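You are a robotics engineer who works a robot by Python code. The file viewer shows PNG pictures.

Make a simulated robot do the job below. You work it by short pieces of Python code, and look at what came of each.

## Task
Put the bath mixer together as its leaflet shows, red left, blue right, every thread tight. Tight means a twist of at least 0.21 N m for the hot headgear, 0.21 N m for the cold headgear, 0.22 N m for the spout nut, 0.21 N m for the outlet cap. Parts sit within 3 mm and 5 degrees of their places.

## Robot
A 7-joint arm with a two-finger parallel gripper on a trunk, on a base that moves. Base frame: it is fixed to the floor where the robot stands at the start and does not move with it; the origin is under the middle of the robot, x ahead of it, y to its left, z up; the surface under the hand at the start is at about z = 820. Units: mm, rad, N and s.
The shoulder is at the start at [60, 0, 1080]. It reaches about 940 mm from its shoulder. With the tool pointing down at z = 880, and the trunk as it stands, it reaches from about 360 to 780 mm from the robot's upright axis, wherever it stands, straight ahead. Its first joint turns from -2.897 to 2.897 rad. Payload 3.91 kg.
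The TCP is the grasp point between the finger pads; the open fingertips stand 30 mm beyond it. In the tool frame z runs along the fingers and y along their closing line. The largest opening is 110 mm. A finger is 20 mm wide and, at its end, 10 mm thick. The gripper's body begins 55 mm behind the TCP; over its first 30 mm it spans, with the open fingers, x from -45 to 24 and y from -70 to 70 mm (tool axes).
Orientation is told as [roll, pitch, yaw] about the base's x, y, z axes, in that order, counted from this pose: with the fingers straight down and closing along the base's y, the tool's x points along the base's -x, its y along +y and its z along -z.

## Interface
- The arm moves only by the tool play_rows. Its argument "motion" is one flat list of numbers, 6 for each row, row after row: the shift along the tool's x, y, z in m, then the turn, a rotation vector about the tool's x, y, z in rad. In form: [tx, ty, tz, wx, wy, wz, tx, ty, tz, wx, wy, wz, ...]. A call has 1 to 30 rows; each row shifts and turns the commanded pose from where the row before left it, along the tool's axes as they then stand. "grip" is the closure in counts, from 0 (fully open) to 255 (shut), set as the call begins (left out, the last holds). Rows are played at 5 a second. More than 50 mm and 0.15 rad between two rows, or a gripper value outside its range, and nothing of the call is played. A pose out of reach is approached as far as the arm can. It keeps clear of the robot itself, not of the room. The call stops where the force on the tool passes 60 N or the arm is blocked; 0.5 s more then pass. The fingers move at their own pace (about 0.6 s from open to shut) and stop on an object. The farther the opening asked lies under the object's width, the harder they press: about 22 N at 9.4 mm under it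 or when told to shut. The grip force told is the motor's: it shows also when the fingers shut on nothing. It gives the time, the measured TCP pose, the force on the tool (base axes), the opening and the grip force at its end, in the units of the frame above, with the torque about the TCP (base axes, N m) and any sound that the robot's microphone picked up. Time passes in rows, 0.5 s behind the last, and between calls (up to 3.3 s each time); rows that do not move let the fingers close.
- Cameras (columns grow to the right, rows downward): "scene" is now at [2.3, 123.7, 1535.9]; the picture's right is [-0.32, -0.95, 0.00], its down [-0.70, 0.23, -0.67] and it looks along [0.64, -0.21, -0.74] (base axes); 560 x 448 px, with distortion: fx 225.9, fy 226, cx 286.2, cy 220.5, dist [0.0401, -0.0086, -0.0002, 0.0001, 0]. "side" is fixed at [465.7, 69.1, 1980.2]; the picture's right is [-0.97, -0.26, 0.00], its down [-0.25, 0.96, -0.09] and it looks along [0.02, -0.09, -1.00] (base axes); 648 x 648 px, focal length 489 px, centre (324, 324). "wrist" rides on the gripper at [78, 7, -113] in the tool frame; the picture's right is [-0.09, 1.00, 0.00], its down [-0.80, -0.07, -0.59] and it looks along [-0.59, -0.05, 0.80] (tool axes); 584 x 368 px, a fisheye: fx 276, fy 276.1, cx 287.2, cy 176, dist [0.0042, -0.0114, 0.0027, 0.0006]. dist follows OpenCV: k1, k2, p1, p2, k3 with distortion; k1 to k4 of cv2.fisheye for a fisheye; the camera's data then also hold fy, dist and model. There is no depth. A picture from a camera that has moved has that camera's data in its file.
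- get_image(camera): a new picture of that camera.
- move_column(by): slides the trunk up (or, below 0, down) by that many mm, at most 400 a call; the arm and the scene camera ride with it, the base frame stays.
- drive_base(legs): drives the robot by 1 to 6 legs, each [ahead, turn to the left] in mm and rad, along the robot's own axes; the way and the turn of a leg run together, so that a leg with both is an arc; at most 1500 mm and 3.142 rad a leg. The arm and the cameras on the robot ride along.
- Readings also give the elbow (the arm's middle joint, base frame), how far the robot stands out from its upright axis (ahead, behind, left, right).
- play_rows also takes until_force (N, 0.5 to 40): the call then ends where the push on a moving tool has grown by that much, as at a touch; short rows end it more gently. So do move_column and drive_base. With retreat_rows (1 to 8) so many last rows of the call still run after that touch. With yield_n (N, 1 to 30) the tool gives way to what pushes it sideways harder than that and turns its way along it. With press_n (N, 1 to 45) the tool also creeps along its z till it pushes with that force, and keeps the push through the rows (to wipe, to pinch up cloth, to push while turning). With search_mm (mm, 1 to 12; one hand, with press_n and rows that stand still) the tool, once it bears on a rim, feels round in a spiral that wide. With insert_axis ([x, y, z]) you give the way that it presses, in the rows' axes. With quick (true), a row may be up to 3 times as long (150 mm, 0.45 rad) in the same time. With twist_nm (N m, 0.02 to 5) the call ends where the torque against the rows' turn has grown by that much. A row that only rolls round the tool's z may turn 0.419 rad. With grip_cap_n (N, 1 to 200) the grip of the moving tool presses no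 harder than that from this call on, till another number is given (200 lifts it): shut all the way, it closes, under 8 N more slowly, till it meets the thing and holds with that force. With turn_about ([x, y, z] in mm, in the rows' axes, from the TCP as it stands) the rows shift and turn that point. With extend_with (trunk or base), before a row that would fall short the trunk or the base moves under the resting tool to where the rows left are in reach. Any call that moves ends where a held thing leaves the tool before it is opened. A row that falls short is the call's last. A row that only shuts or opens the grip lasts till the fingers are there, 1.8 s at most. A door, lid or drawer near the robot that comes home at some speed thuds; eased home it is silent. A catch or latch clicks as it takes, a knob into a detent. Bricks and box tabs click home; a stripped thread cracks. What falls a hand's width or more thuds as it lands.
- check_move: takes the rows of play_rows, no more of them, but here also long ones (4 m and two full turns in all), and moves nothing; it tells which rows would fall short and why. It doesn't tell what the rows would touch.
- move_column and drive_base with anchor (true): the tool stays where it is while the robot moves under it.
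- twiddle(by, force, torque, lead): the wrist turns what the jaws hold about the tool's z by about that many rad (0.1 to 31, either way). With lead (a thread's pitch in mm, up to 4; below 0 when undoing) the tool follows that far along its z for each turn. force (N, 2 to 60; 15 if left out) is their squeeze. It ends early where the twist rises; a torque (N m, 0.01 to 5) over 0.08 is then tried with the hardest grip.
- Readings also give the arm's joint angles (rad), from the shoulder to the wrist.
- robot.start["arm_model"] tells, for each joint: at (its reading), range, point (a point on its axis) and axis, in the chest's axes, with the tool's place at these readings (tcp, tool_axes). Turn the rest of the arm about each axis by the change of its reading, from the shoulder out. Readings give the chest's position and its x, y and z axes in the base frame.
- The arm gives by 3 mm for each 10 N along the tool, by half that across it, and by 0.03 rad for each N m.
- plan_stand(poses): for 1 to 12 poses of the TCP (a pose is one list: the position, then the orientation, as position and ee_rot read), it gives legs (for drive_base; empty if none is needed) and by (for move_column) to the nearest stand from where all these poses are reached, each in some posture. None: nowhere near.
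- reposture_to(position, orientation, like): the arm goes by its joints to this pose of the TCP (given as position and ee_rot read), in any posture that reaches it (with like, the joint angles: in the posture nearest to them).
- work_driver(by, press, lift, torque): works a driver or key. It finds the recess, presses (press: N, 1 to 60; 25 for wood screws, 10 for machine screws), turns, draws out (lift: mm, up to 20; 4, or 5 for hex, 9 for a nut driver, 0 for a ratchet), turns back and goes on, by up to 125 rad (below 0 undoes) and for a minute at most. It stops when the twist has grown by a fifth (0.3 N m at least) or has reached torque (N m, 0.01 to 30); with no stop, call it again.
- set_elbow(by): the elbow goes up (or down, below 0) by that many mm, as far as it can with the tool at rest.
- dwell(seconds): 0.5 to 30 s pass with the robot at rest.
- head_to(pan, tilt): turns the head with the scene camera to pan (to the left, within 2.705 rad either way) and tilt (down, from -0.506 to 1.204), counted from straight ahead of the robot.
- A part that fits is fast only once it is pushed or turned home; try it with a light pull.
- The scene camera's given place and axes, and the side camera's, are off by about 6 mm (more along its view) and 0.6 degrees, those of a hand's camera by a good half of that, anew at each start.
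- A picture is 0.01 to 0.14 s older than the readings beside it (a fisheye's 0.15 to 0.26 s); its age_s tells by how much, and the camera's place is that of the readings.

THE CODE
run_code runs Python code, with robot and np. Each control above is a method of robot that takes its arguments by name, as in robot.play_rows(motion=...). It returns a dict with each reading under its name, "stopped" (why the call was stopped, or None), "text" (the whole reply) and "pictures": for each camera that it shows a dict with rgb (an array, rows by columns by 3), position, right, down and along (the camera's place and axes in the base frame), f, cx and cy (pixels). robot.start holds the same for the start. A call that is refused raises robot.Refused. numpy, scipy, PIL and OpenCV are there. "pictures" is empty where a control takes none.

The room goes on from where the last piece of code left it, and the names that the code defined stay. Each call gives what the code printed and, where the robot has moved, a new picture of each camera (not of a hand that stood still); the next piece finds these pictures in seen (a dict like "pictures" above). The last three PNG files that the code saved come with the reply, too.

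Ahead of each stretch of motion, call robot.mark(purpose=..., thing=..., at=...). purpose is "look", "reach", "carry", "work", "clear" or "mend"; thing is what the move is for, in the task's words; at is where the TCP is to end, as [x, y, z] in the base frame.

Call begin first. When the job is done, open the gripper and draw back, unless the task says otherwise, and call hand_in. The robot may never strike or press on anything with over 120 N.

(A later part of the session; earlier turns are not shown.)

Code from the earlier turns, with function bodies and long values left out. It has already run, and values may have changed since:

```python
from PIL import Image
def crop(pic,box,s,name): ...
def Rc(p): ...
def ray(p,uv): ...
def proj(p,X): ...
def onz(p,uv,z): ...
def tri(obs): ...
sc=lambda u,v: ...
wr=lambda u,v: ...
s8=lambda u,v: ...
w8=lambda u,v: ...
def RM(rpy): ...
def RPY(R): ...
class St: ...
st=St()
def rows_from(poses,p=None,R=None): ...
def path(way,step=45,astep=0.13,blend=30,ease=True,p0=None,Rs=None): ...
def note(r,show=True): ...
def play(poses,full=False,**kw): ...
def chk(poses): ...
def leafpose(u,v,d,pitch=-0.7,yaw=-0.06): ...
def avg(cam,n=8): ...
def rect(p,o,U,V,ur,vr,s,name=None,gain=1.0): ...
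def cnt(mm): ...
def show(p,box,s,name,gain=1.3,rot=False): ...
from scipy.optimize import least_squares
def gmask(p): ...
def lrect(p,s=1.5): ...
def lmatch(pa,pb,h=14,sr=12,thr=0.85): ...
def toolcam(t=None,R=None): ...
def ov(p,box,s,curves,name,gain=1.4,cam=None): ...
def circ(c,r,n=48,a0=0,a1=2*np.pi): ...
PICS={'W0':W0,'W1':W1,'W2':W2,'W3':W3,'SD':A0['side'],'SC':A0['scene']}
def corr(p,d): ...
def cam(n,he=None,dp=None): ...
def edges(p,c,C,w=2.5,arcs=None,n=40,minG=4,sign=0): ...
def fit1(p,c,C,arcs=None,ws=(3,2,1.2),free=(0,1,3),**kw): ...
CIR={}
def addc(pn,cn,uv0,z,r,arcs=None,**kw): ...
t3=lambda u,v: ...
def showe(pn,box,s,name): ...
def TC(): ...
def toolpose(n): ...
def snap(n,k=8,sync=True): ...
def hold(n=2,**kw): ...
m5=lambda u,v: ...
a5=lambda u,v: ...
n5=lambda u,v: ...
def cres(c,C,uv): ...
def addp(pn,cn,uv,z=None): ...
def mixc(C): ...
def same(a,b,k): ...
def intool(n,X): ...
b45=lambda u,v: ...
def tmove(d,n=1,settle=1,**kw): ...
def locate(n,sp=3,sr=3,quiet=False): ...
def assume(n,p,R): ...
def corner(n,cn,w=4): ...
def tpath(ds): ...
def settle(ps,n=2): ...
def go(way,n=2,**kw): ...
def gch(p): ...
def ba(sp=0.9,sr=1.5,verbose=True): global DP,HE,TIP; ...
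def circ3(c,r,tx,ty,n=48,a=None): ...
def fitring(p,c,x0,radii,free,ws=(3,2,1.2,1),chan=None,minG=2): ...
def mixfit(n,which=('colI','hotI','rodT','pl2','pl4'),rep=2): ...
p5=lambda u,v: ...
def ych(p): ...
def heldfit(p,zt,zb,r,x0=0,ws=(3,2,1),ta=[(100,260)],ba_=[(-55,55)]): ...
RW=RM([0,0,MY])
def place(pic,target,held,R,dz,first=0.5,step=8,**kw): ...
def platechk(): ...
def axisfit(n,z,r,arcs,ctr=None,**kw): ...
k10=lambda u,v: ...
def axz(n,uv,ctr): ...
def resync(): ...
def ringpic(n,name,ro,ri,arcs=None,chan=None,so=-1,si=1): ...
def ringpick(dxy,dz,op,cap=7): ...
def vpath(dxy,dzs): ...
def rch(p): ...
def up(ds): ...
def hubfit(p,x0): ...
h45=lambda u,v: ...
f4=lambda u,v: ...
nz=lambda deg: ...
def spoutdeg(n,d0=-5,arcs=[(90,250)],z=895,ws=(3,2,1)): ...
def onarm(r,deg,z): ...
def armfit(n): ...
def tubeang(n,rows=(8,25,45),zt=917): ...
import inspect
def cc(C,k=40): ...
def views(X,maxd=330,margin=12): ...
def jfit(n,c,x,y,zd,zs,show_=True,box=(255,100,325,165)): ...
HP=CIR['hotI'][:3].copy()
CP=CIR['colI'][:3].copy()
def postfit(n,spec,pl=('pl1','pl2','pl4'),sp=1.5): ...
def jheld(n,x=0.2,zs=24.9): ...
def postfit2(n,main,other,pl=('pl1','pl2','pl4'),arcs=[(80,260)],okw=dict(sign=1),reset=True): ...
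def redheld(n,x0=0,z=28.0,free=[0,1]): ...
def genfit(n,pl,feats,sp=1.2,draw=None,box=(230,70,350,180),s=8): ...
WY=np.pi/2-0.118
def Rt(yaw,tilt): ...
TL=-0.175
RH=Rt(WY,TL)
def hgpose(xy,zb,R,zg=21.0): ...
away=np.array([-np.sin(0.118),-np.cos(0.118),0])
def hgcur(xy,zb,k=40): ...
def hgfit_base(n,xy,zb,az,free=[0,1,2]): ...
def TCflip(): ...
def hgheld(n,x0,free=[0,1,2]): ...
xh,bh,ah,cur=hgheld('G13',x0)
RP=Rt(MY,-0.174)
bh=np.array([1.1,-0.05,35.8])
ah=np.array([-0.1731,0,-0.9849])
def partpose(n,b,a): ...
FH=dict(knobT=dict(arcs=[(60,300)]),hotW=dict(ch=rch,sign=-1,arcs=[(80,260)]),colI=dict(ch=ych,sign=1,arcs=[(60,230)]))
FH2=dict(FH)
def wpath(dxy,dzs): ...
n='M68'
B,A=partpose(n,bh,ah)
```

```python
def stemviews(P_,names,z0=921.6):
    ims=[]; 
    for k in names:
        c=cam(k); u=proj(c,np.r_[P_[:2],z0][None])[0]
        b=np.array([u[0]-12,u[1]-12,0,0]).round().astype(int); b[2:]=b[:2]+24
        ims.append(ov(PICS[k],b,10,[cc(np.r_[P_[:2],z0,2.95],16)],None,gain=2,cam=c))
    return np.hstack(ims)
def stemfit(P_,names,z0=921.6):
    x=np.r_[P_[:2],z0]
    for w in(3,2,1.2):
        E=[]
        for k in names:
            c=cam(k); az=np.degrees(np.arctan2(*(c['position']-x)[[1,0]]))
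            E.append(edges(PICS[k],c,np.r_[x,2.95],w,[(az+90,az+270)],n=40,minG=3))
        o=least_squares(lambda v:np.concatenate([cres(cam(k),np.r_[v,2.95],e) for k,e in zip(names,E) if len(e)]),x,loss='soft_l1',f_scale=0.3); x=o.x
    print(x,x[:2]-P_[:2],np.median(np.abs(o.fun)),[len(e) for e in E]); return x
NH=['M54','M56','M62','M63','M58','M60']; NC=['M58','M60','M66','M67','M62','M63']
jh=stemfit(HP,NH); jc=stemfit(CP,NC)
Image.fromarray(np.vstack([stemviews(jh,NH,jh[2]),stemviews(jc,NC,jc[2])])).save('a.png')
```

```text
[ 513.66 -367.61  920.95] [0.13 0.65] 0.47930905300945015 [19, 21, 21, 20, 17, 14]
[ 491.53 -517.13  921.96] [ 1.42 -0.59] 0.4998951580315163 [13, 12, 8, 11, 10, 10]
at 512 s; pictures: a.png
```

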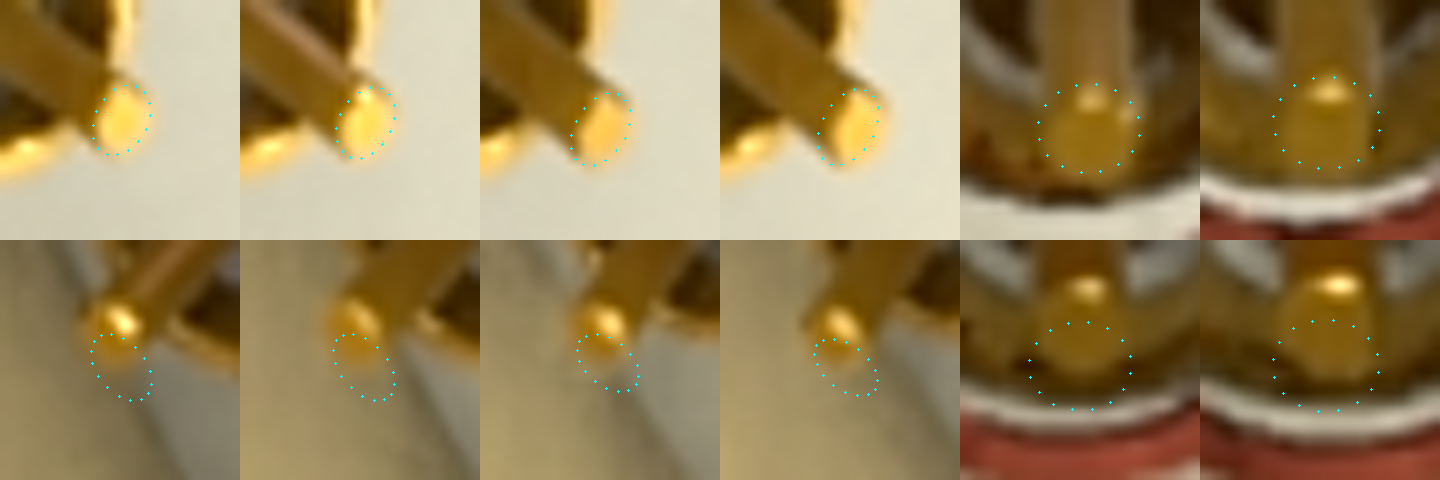

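```python
r=play(wpath((0.6,1.1),[-0.3,0,0.5,1.0,1.2,1.2,1.2,1.2,1.2,1.2,1.2,1.2]),until_force=4)
n='M69'; snap(n,sync=False)
genfit(n,('pl1','pl2','pl3'),dict(colI=dict(ch=ych,sign=1,arcs=[(60,230)])),draw=['hotW','hotI','hotT','colW','colI','knobT'],box=(70,60,350,220),s=4)
xh2,bh2,ah2,cur=hgheld(n,xh)
B,A=partpose(n,bh,ah); print(B,A*1000,B-HP)
```

```text
t 514.6 pos [509.3, -367.1, 943.0] rot [0.004, -0.174, -0.157] F [-0.4, 0.5, -2.8] T [0.0, -0.03, -0.01] open 31.2 ff 21.6 stop stopped in row 10: the force on the tool changed by as much as was asked; the commanded pose now lies on the row's line, as far along as the tool got | log 0
  >> ["joints allow a turn about the tool's z of: [4.538, -3.142]", "stopped in row 10: the force on the tool changed by as much as was asked; the commanded pose now lies on the row's line, as far along as the tool got"]
M69 tool by camera [ 509.14 -367.27  943.48] [   4.6  -171.95 -156.58] | commanded [ 509.3 -367.1  943. ] [   4. -174. -157.]
  colI [ 0.06 -0.01] 29 0.12
M69 dp [-0.39 -0.19 -0.61 -0.63  0.27  0.34] cost 8.2 tool [ 508.56 -367.5   943.82] [   4.98 -172.61 -156.7 ] cmd [ 509.3 -367.1  943. ] [   4. -174. -157.]
  corners [('pl1', array([-0.3,  0.8])), ('pl2', array([ 0.6, -0.8])), ('pl3', array([-0.5, -0.8]))]
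bottom [ 1.32 -0.01 35.73] axis*1000 [-173.12    0.   -984.9 ] 0.11 [14, 12]
[ 513.58 -368.16  908.36] [  0.59  -5.06 999.98] [0.05 0.09 0.74]
at 515 s; pictures: scene, wrist, side, a.png
```

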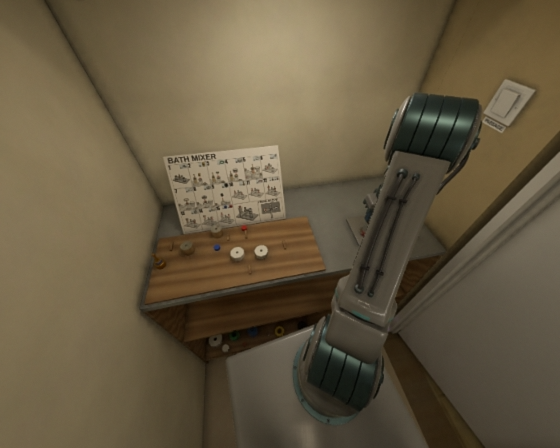

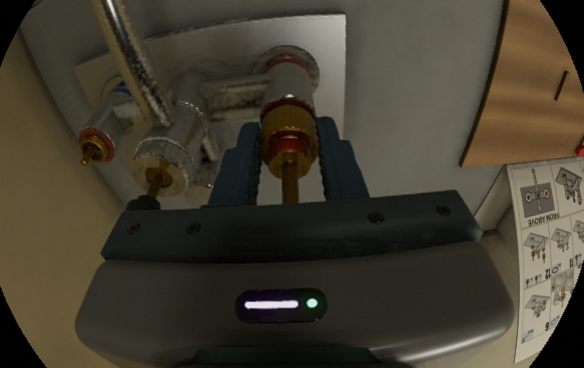

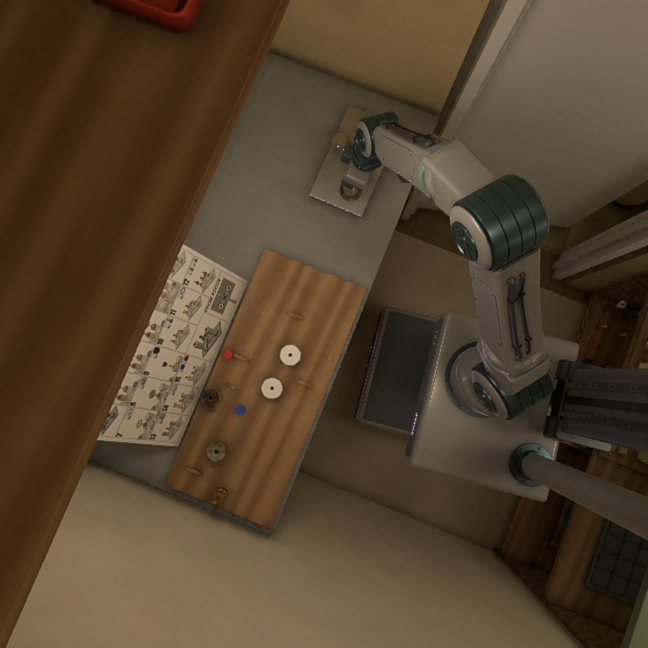

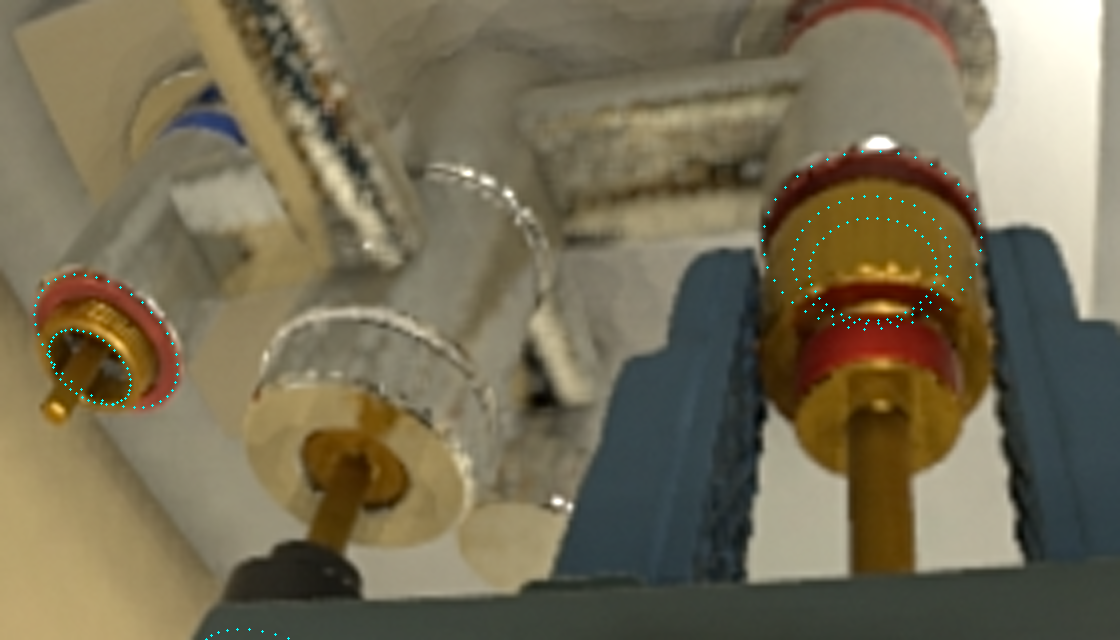

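```python
st.p,st.R=toolpose('M69')
tg=np.r_[HP[:2],942.3]
robot.mark(purpose='reach',thing='hot headgear: upright grip for screwing',at=list(tg))
p0=st.p.copy(); R0=st.R.copy()
P=[(p0,R0)]+path([(tg,RW)],astep=0.06)
r=play(settle(P,3),grip=cnt(43))
n='M70'; snap(n,sync=False)
genfit(n,('pl1','pl2','pl3'),dict(colI=dict(ch=ych,sign=1,arcs=[(60,230)])))
x=hgfit_base(n,HP,907.8,171,[0,1,2]) if False else None
def hgpost(n,P_,zb,free=[0,1,2],az=171):
    rad=[(16.34,0,[(az-60,az+60)],0),(11.24,0,[(az+105,az+155),(az-155,az-105)],32.4),(16.34,0,[(az+80,az+130),(az-130,az-80)],20.15)]
    x,m,cn=fitring(PICS[n],cam(n),[P_[0],P_[1],zb,0,0],rad,free,ws=(3,2,1.2,1)); print('headgear',x[:2]-P_[:2],x[2],x[3:],round(m,2),cn); return x
x=hgpost(n,HP,907.8,[0,1]); x=hgpost(n,HP,907.8)
print(intool(n,np.r_[HP[:2],920]))
ov(PICS[n],np.array((220,60,360,210)),7,hgcur(x,x[2])+[cc(CIR['hotW'])],'a.png',gain=1.8,cam=cam(n));
```

```text
t 516.6 pos [513.3, -366.5, 942.0] rot [-0.006, -0.001, -0.154] F [-0.1, -0.2, 0.8] T [0.04, 0.03, 0.0] open 43.4 ff 0.0 stop None | log 0
  >> ['mean force: [-0.3, 0.25, -0.25]', "joints allow a turn about the tool's z of: [4.363, -3.142]"]
M70 tool by camera [ 514.97 -369.5   940.83] [ 16.24 174.02   3.6 ] | commanded [ 513.53 -368.26  942.3 ] [ 22.21 171.26   2.51]
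  colI [0.02 0.04] 29 0.15
M70 dp [ 1.11 -0.52 -1.96  0.17  1.04 -0.73] cost 8.8 tool [ 513.71 -367.89  942.08] [ 16.68 174.09   4.88] cmd [ 513.53 -368.26  942.3 ] [ 22.21 171.26   2.51]
  corners [('pl1', array([-0.2,  0.8])), ('pl2', array([ 0.2, -0.1])), ('pl3', array([-0.6, -0.6]))]
headgear [-0.15  0.12] 907.8 [0. 0.] 0.13 [14, 11, 12]
headgear [-0.3   0.15] 908.1015317251837 [0. 0.] 0.13 [14, 11, 12]
[ 0.08 -0.26 22.08]
at 517 s; pictures: scene, wrist, side, a.png
```

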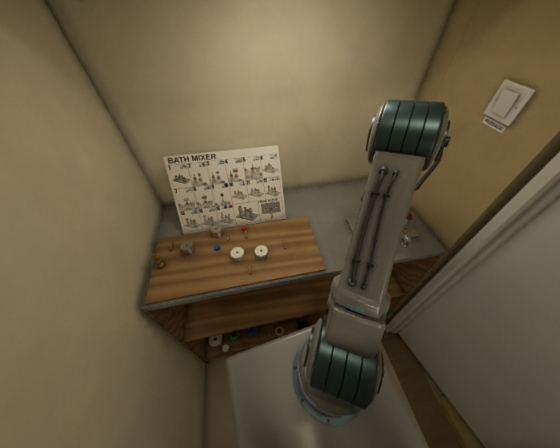

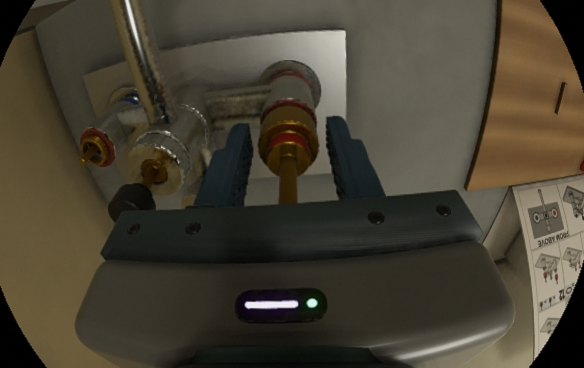

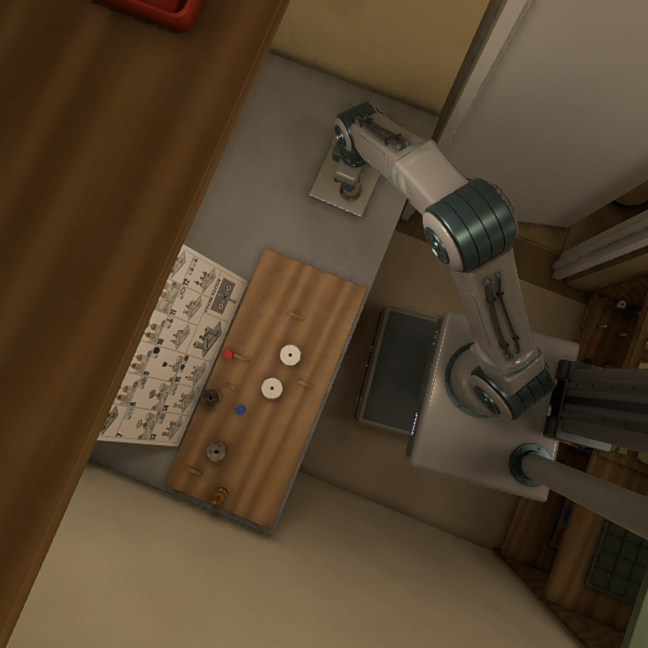

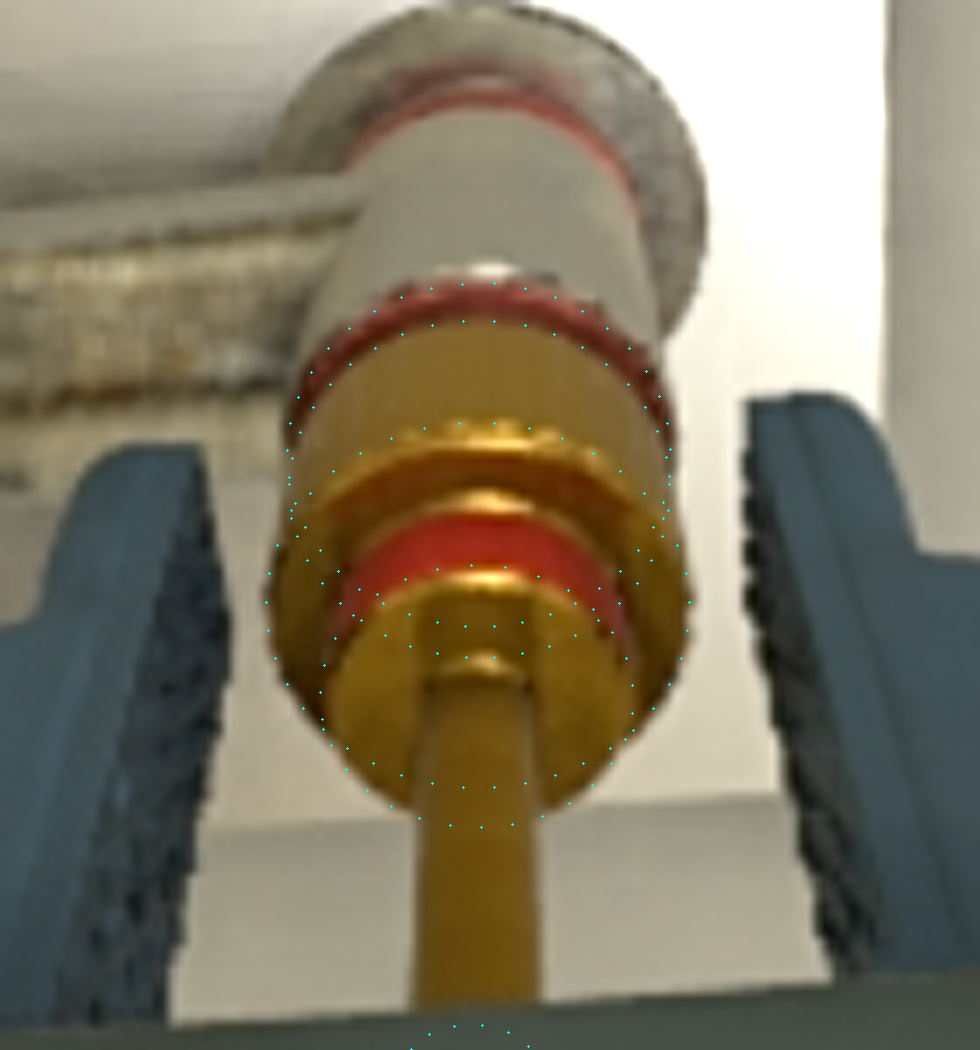

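```python
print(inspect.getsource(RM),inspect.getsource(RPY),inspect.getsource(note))
R0=np.diag([-1.,1,-1])
import types,builtins
used=set()
def names(co):
    s=set(co.co_names)
    for k in co.co_consts:
        if isinstance(k,types.CodeType): s|=names(k)
    return s
for k,f in list(globals().items()):
    if isinstance(f,types.FunctionType) and f.__globals__ is globals():
        for nm in names(f.__code__):
            if nm in globals() and not callable(globals()[nm]) and not isinstance(globals()[nm],types.ModuleType): used.add((nm,k))
from collections import defaultdict
dd=defaultdict(list)
for a_,b_ in used: dd[a_].append(b_)
print(dict(dd))
print(RPY(RW),RPY(toolpose('M70')[1]),RPY(st.R))
```

```text
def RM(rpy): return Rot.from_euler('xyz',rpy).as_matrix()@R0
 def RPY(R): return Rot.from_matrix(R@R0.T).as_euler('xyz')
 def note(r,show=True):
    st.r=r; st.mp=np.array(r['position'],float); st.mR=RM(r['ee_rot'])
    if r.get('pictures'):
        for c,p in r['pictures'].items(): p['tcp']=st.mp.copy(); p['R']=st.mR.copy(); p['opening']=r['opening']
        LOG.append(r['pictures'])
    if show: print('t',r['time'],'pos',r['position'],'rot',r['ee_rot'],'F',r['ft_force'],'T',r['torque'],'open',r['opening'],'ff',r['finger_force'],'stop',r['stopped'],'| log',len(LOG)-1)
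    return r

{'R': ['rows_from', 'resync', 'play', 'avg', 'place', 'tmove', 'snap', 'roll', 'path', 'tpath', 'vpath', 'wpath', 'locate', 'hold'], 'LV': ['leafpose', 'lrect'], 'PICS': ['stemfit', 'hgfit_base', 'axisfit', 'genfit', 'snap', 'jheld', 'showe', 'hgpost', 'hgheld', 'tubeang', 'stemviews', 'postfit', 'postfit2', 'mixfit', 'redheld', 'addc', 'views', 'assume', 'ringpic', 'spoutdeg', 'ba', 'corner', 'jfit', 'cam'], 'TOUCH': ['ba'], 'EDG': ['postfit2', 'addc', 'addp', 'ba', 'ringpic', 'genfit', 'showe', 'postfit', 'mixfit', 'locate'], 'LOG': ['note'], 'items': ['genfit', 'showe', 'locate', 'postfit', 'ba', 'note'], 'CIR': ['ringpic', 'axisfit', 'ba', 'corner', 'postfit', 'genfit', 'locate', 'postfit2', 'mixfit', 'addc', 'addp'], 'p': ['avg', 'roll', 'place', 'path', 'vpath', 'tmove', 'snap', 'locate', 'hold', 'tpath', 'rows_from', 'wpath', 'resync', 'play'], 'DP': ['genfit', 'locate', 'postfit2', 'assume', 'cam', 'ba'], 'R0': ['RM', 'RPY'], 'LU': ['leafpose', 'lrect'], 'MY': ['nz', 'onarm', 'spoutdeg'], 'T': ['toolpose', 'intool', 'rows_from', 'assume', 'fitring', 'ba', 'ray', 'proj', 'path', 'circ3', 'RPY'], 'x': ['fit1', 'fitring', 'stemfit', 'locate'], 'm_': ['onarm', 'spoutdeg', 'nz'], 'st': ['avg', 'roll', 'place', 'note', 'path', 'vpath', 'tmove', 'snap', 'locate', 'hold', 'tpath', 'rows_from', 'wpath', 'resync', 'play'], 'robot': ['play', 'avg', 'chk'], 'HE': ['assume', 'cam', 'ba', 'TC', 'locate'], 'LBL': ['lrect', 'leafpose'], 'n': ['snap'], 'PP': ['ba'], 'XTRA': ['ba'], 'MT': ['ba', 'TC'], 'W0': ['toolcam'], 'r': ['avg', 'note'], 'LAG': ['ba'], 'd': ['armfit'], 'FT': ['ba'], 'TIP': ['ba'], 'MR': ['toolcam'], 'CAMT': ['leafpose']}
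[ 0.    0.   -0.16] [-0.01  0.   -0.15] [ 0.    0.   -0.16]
at 517 s; pictures: none, as the robot has not moved
```

```python
note(st.r,False); resync()
robot.mark(purpose='work',thing='hot headgear: screw tight',at=list(np.r_[HP[:2],937.]))
r=robot.twiddle(by=31,force=18,torque=0.3,lead=1.5); print(r['text']); note(r,False); resync()
n='M71'; snap(n,sync=False)
show(PICS[n],(150,0,430,220),4,'a.png',1.5);
```

```text
time: 575.0
position: [514.5, -367.4, 935.8]
ee_rot: [-0.001, -0.011, 2.104]
ft_force: [-0.9, 0.7, -0.6]
mean force: [-0.11, -0.02, -0.22]
torque: [0.01, -0.03, 0.01]
opening: 48.1
finger_force: 0.0
joint angles: [0.124, 0.885, -0.958, 1.705, 0.838, 1.026, 2.791]
elbow: [431.3, -69.5, 1304.5]
trunk travel left (down, up): [-525.0, 85.0]
robot x, y, heading: [67.4, 1.2, -0.006]
stands out: [506.0, 250.0, 258.0, 465.0]
chest position: [69.6, 0.3, 1080.0]
chest axes: [[1.0, -0.0019, -0.0001], [0.0019, 1.0, 0.0], [0.0001, 0.0, 1.0]]
head pan, tilt: [-0.323, 0.833]
fingers rolled: 19.722
strokes: 7
M71 tool by camera [ 512.86 -367.43  936.36] [  -0.53   -9.09 2106.9 ] | commanded [ 514.5 -367.4  935.8] [  -1.  -11. 2104.]
at 575 s; pictures: scene, wrist, side, a.png
```

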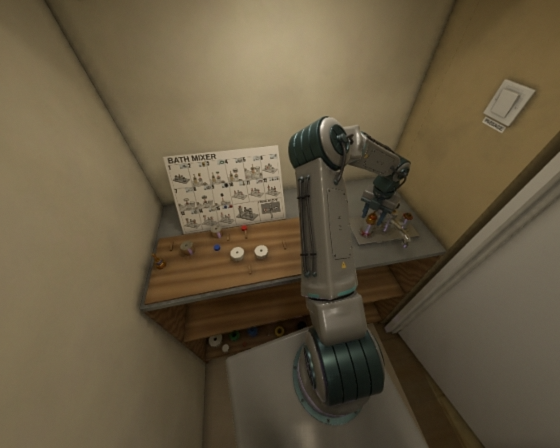

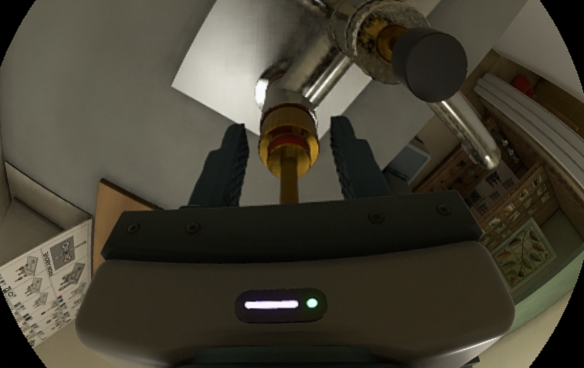

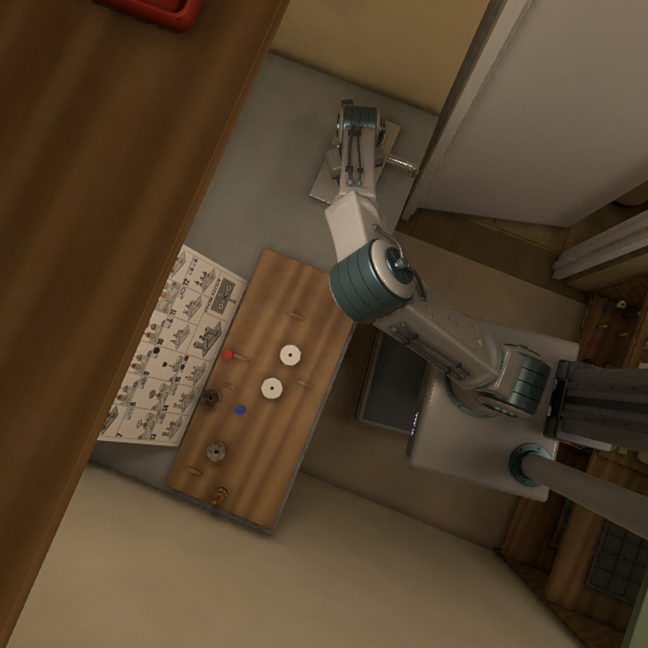

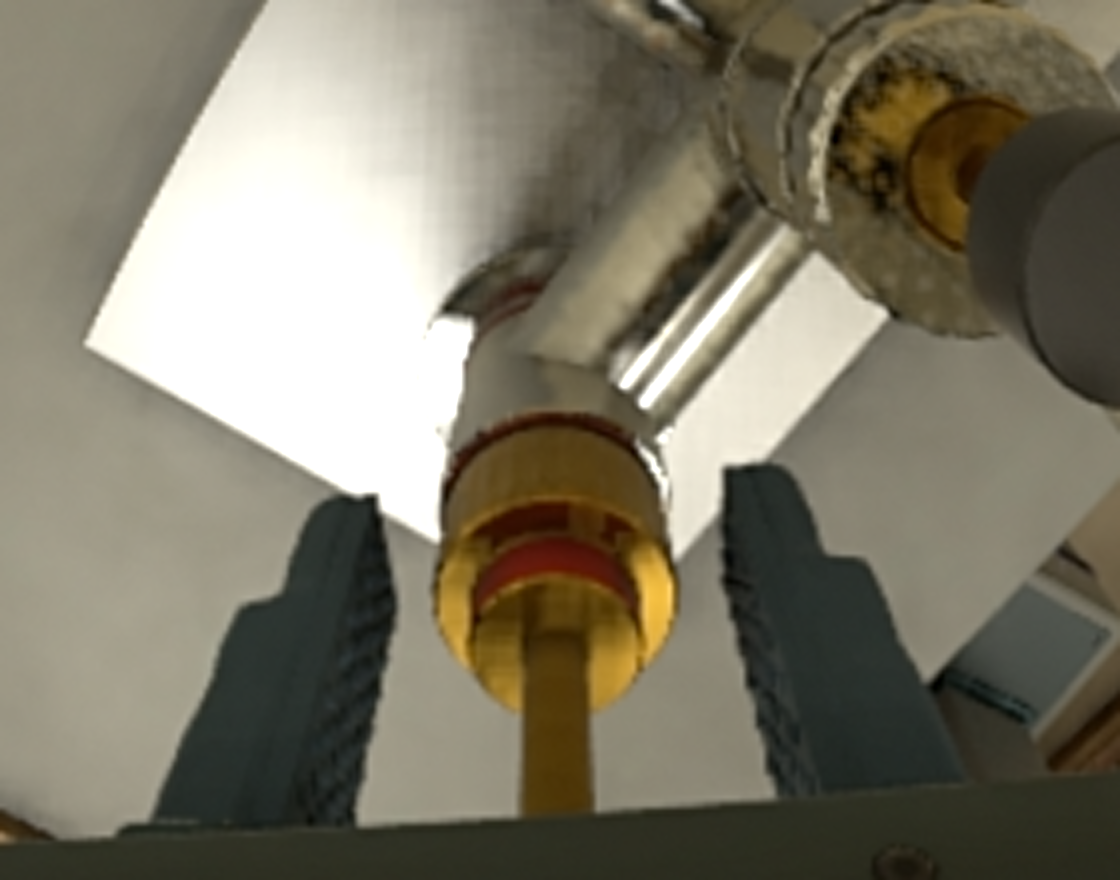

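```python
r=robot.twiddle(by=12,force=18,torque=0.3,lead=1.5); print(r['text']); note(r,False); resync()
n='M72'; snap(n,sync=False)
show(PICS[n],(150,0,430,220),4,'a.png',1.5);
```

```text
time: 613.7
position: [515.1, -368.3, 934.4]
ee_rot: [0.0, 0.005, -2.12]
ft_force: [-0.5, 0.2, -0.7]
mean force: [-0.01, -0.05, -0.21]
torque: [0.01, 0.01, -0.03]
opening: 48.1
finger_force: 0.0
joint angles: [0.41, 0.703, -0.492, 1.712, 0.431, 0.836, 1.021]
elbow: [367.8, -124.2, 1347.1]
trunk travel left (down, up): [-525.0, 85.0]
robot x, y, heading: [67.4, 1.2, -0.006]
stands out: [516.0, 250.0, 258.0, 426.0]
chest position: [69.6, 0.3, 1080.0]
chest axes: [[1.0, -0.0019, -0.0001], [0.0019, 1.0, 0.0001], [0.0001, -0.0001, 1.0]]
head pan, tilt: [-0.323, 0.833]
fingers rolled: 4.957
strokes: 5
stopped: the twist at the wrist rose to the torque asked for
M72 tool by camera [ 513.66 -369.93  932.93] [   -0.06     6.22 -2118.5 ] | commanded [ 515.1 -368.3  934.4] [    0.     5. -2120.]
at 614 s; pictures: scene, wrist, side, a.png
```

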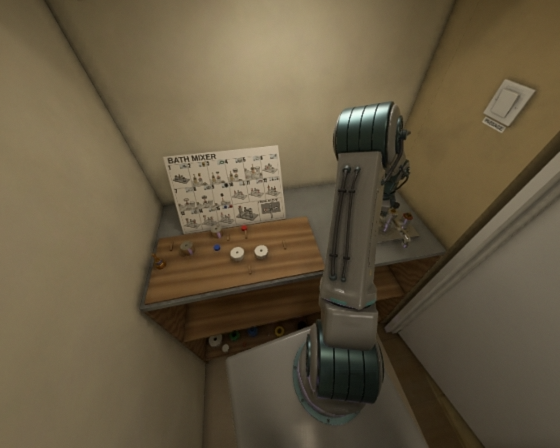

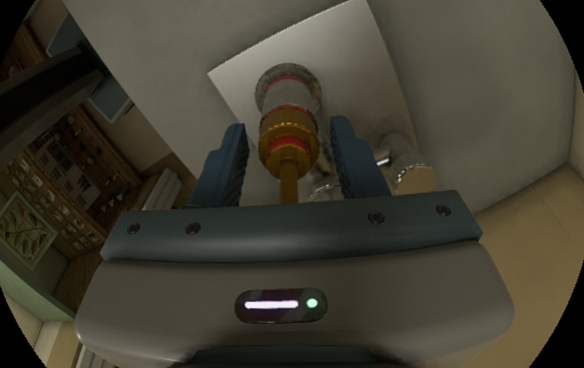

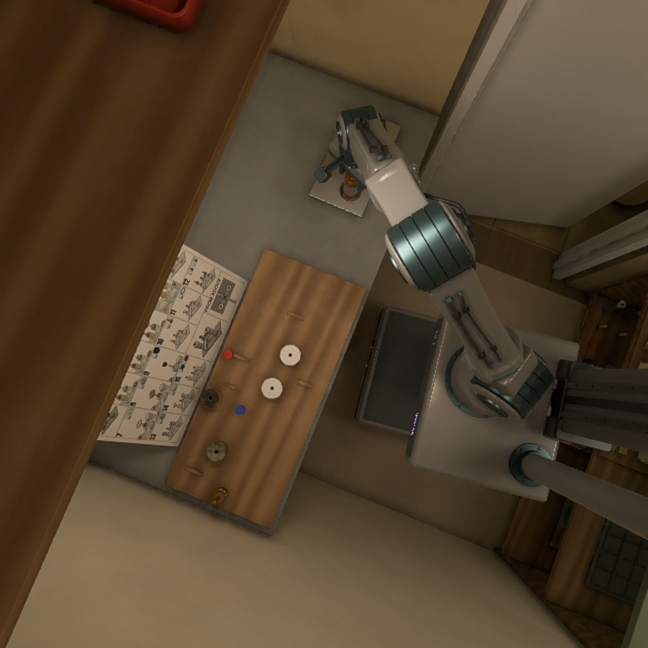

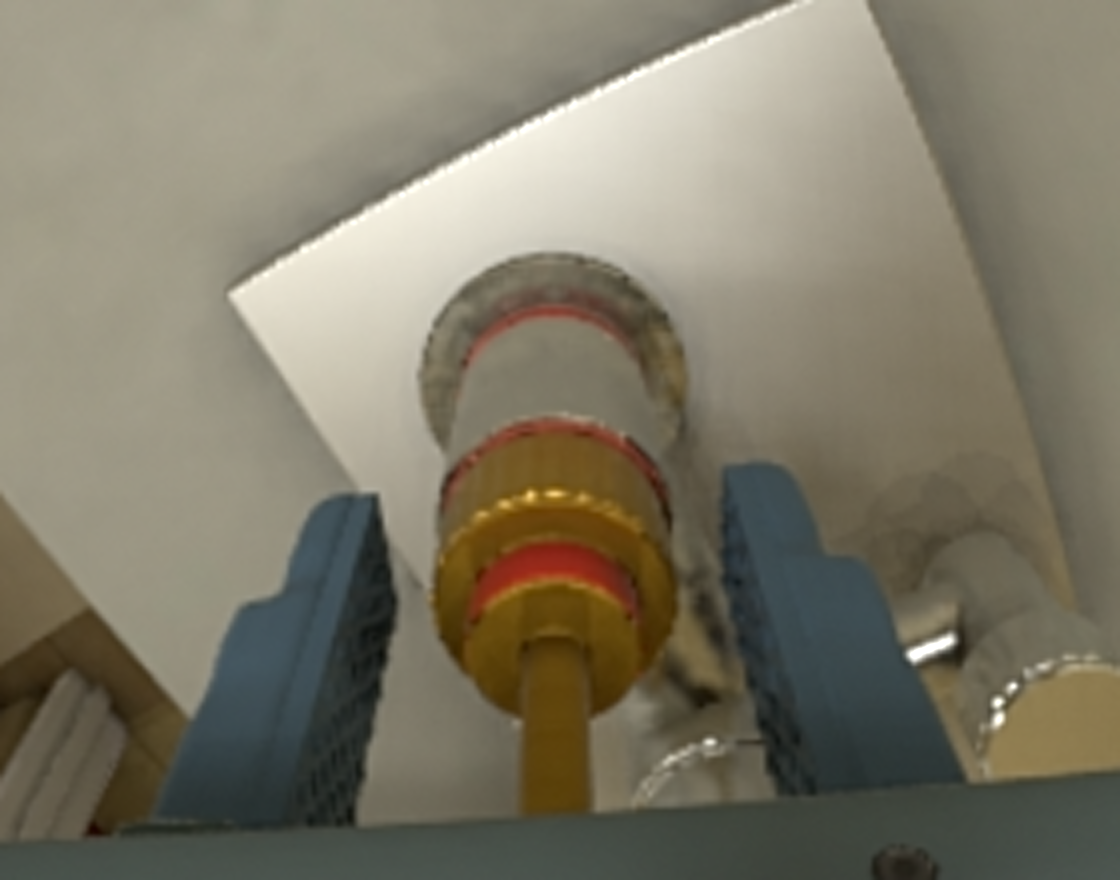

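```python
for k in('M70','M71','M72'): hgheld(k,np.r_[0,0,-33.0,0,0])
platechk()
n='M72'
for k in('pl1','pl2'): print(k,proj(cam(n),CIR[k][None,:3]))
# cold stem by hand-picked centres
ims=[]
NC=['M58','M60','M66','M67','M69','M70','M62','M63','M64','M65']
rows=[stemviews(np.r_[CP[:2]+[-0.3,0],0],NC[:5],921),stemviews(np.r_[CP[:2]+[-0.3,0],0],NC[5:],921)]
Image.fromarray(np.vstack(rows)).save('a.png')
```

```text
bottom [ 0.16 -0.12 34.48] axis*1000 [    0.     0. -1000.] 0.1 [14, 11]
bottom [ 0.02 -0.08 33.17] axis*1000 [    0.     0. -1000.] 0.1 [12, 12]
bottom [ 3.55  0.19 27.57] axis*1000 [    0.     0. -1000.] 0.24 [12, 11]
plate [array([308.25, 194.37], dtype=float32), array([360.48, 216.68], dtype=float32)] was 308.11 193.88 / 360.14 216.59
pl1 [[203.91  73.15]]
pl2 [[362.94  -5.41]]
at 614 s; pictures: a.png
```

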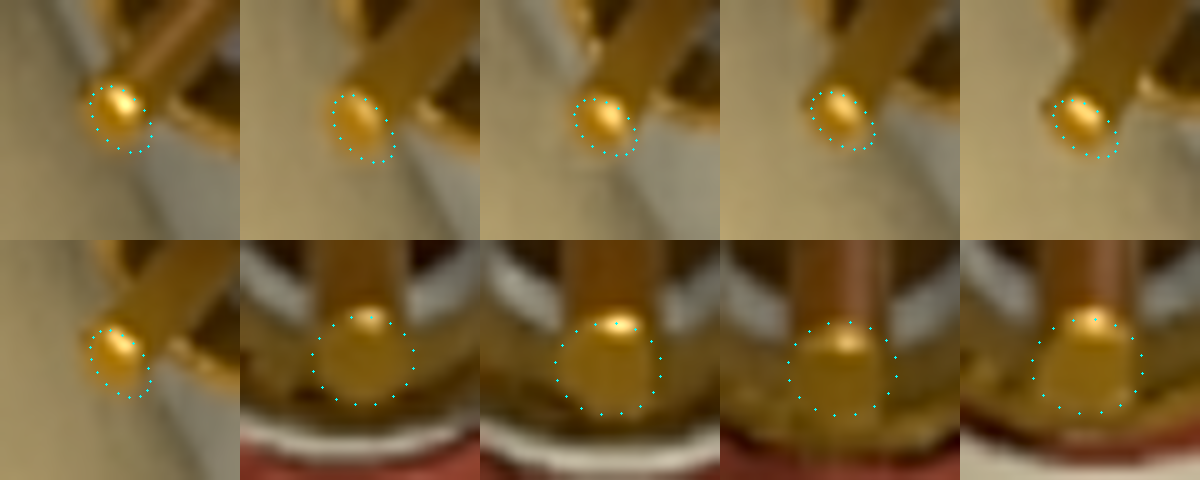

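```python
CH=np.array([623.7,401.6])
qg=hgpose(CH,829.8,RH); hov=qg+away*11+[0,0,32]
p0=st.p.copy(); tx=st.R[:,0]; print(tx)
y0=RPY(st.R)[2]
w=[(p0+tx*14+[0,0,22],None),(p0+tx*55+[0,0,50],RM([0,0,y0+0.2])),(np.r_[560,-80,1000],RM([0,0,-0.6])),(np.r_[590,215,990],Rt(WY-0.25,TL)),(qg+away*60+[0,0,85],RH)]
P=path(w,step=46,astep=0.147,blend=15); print(len(P))
P2=settle(path([(hov,RH)],step=25,p0=P[-1][0],Rs=RH),3); print(len(P2))
print(robot.check_move(motion=rows_from(P[:30]))['text'])
```

```text
[0.52 0.85 0.  ]
28
7
every row is in reach
at 614 s; pictures: scene, wrist, side
```

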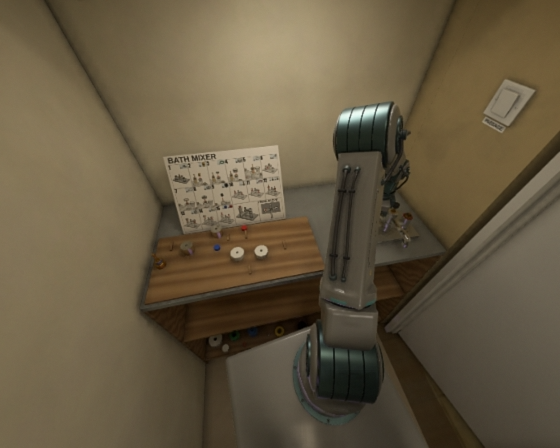

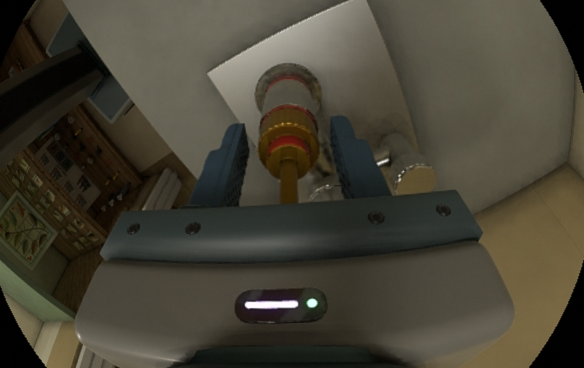

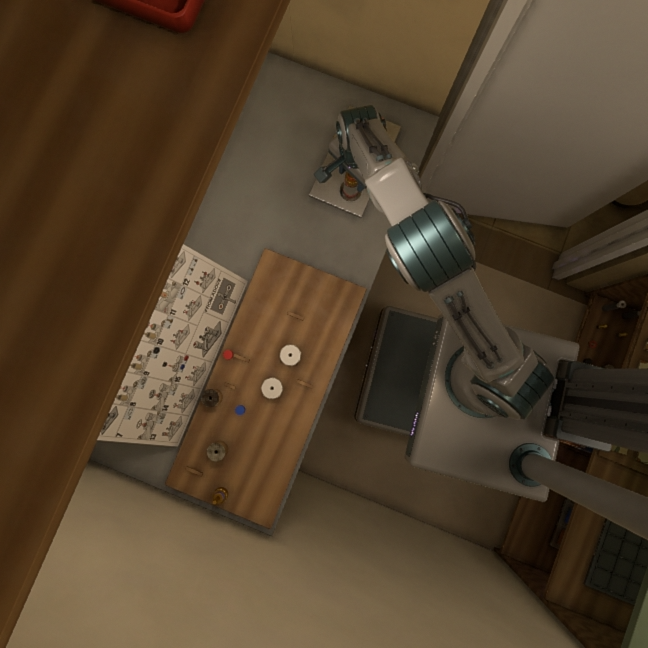

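```python
robot.mark(purpose='reach',thing='cold (blue) headgear',at=list(qg))
r=play(P); r=play(P2)
n='P18'; snap(n,sync=False)
x=hgfit_base(n,CH,829.8,263,[0,1]); x3=hgfit_base(n,CH,829.8,263)
ov(PICS[n],np.array((220,70,360,210)),7,hgcur(x,x[2]),'a.png',gain=1.8,cam=cam(n));
```

```text
t 619.9 pos [615.1, 338.1, 949.7] rot [-0.001, -0.176, 1.455] F [0.2, -0.3, -0.2] T [-0.05, -0.02, -0.01] open 48.1 ff 0.2 stop None | log 0
  >> ["joints allow a turn about the tool's z of: [4.538, -2.793]"]
t 621.4 pos [621.6, 385.8, 895.3] rot [-0.001, -0.176, 1.453] F [0.6, -0.2, -0.2] T [0.02, 0.0, 0.03] open 48.1 ff 0.0 stop None | log 0
  >> ['mean force: [0.27, -0.27, 0.18]', "joints allow a turn about the tool's z of: [4.363, -2.793]"]
P18 tool by camera [620.33 387.53 894.82] [  -0.92 -175.03 1452.77] | commanded [621.97 387.05 897.68] [   0.  -175.  1452.8]
[621.81 401.71 829.8    0.     0.  ] 0.25 [17, 10, 22, 8]
[621.89 402.26 829.16   0.     0.  ] 0.12 [17, 10, 22, 8]
at 621 s; pictures: scene, wrist, side, a.png
```

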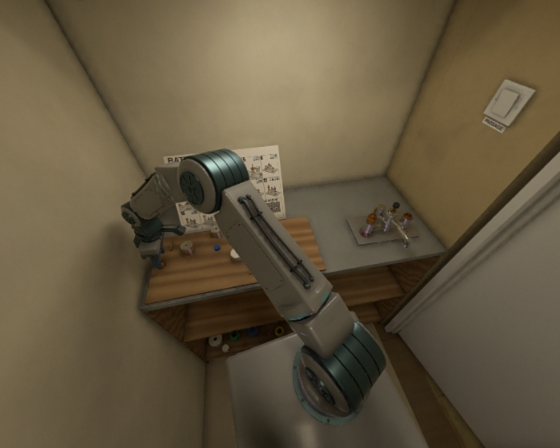

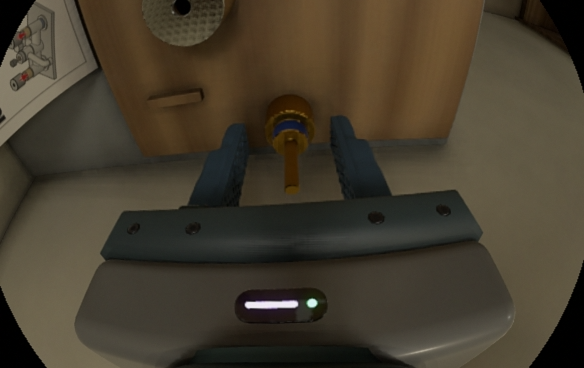

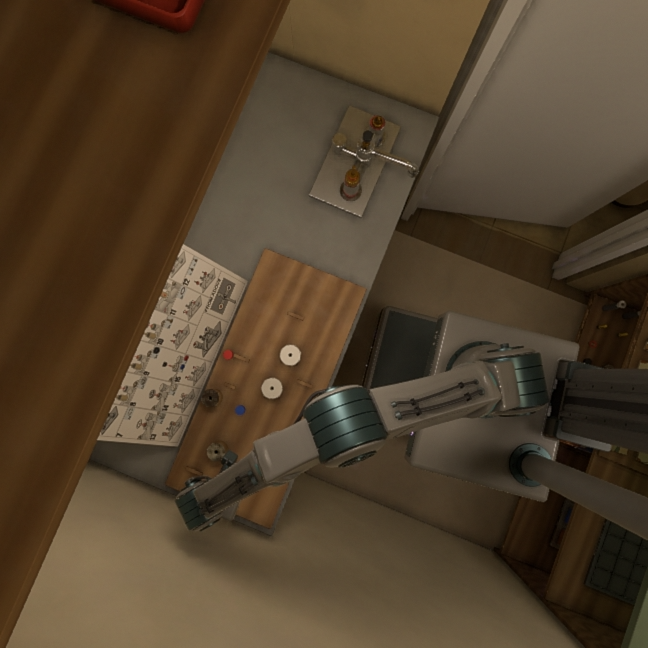

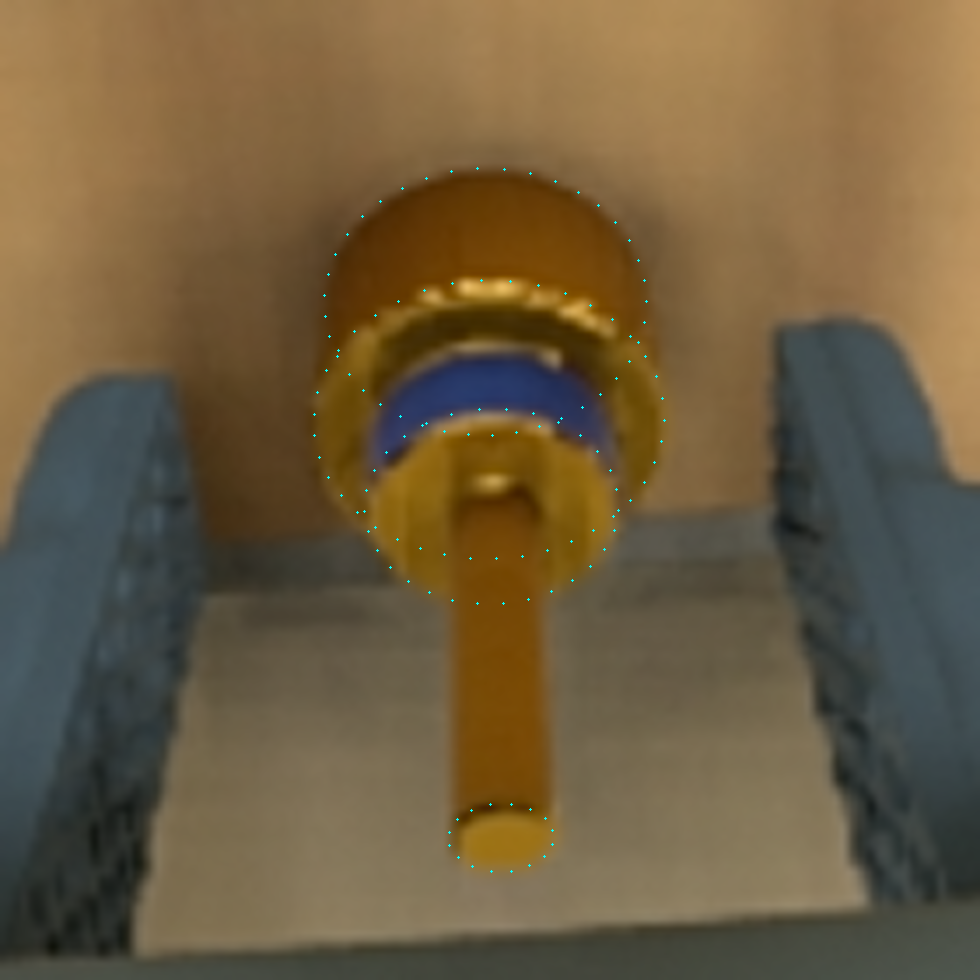

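```python
Wl=onz(cam(n),np.array([[220+280/7,70+591/7],[220+700/7,70+566/7]]),820); print([(w_-np.r_[x[:2],820])@(-away) for w_ in Wl])
st.p,st.R=toolpose('P18')
qg=hgpose([621.85,402.0],829.5,RH)+away*0.7
P=[(st.p+(qg-st.p)*f,RH) for f in(0.25,0.55,0.8,0.95,1.0)]
r=play(P,until_force=8,grip=cnt(44))
r=hold(4,grip=255,grip_cap_n=200)
n='G14'; snap(n,sync=False)
x0=np.r_[-1.5,0,-36.0,0,0.174]
hgheld(n,x0,[0,1]); xh,bh,ah,cur=hgheld(n,x0)
ov(PICS[n],np.array((220,80,360,230)),7,cur,'a.png',gain=1.8,cam=TC());
```

```text
[np.float64(45.49241511145452), np.float64(46.41952772771708)]
t 623.2 pos [622.1, 397.4, 866.0] rot [-0.001, -0.176, 1.453] F [-0.5, -0.7, 0.5] T [-0.01, 0.0, 0.0] open 44.4 ff 0.0 stop None | log 0
  >> ["joints allow a turn about the tool's z of: [4.363, -2.793]"]
t 624.4 pos [622.1, 397.4, 865.9] rot [-0.001, -0.176, 1.453] F [-0.3, -1.0, 0.8] T [0.01, -0.02, 0.01] open 31.8 ff 22.4 stop None | log 0
  >> ['mean force: [-0.15, -0.49, 0.38]', "joints allow a turn about the tool's z of: [4.363, -2.793]"]
G14 tool by camera [621.92 398.11 866.68] [  -0.22 -173.66 1452.94] | commanded [621.34 397.67 865.38] [   0.  -175.  1452.8]
bottom [ 2.93  0.03 36.  ] axis*1000 [-173.12    0.   -984.9 ] 0.24 [14, 10]
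bottom [ 2.32 -0.01 37.32] axis*1000 [-173.12    0.   -984.9 ] 0.24 [14, 11]
at 624 s; pictures: scene, wrist, side, a.png
```

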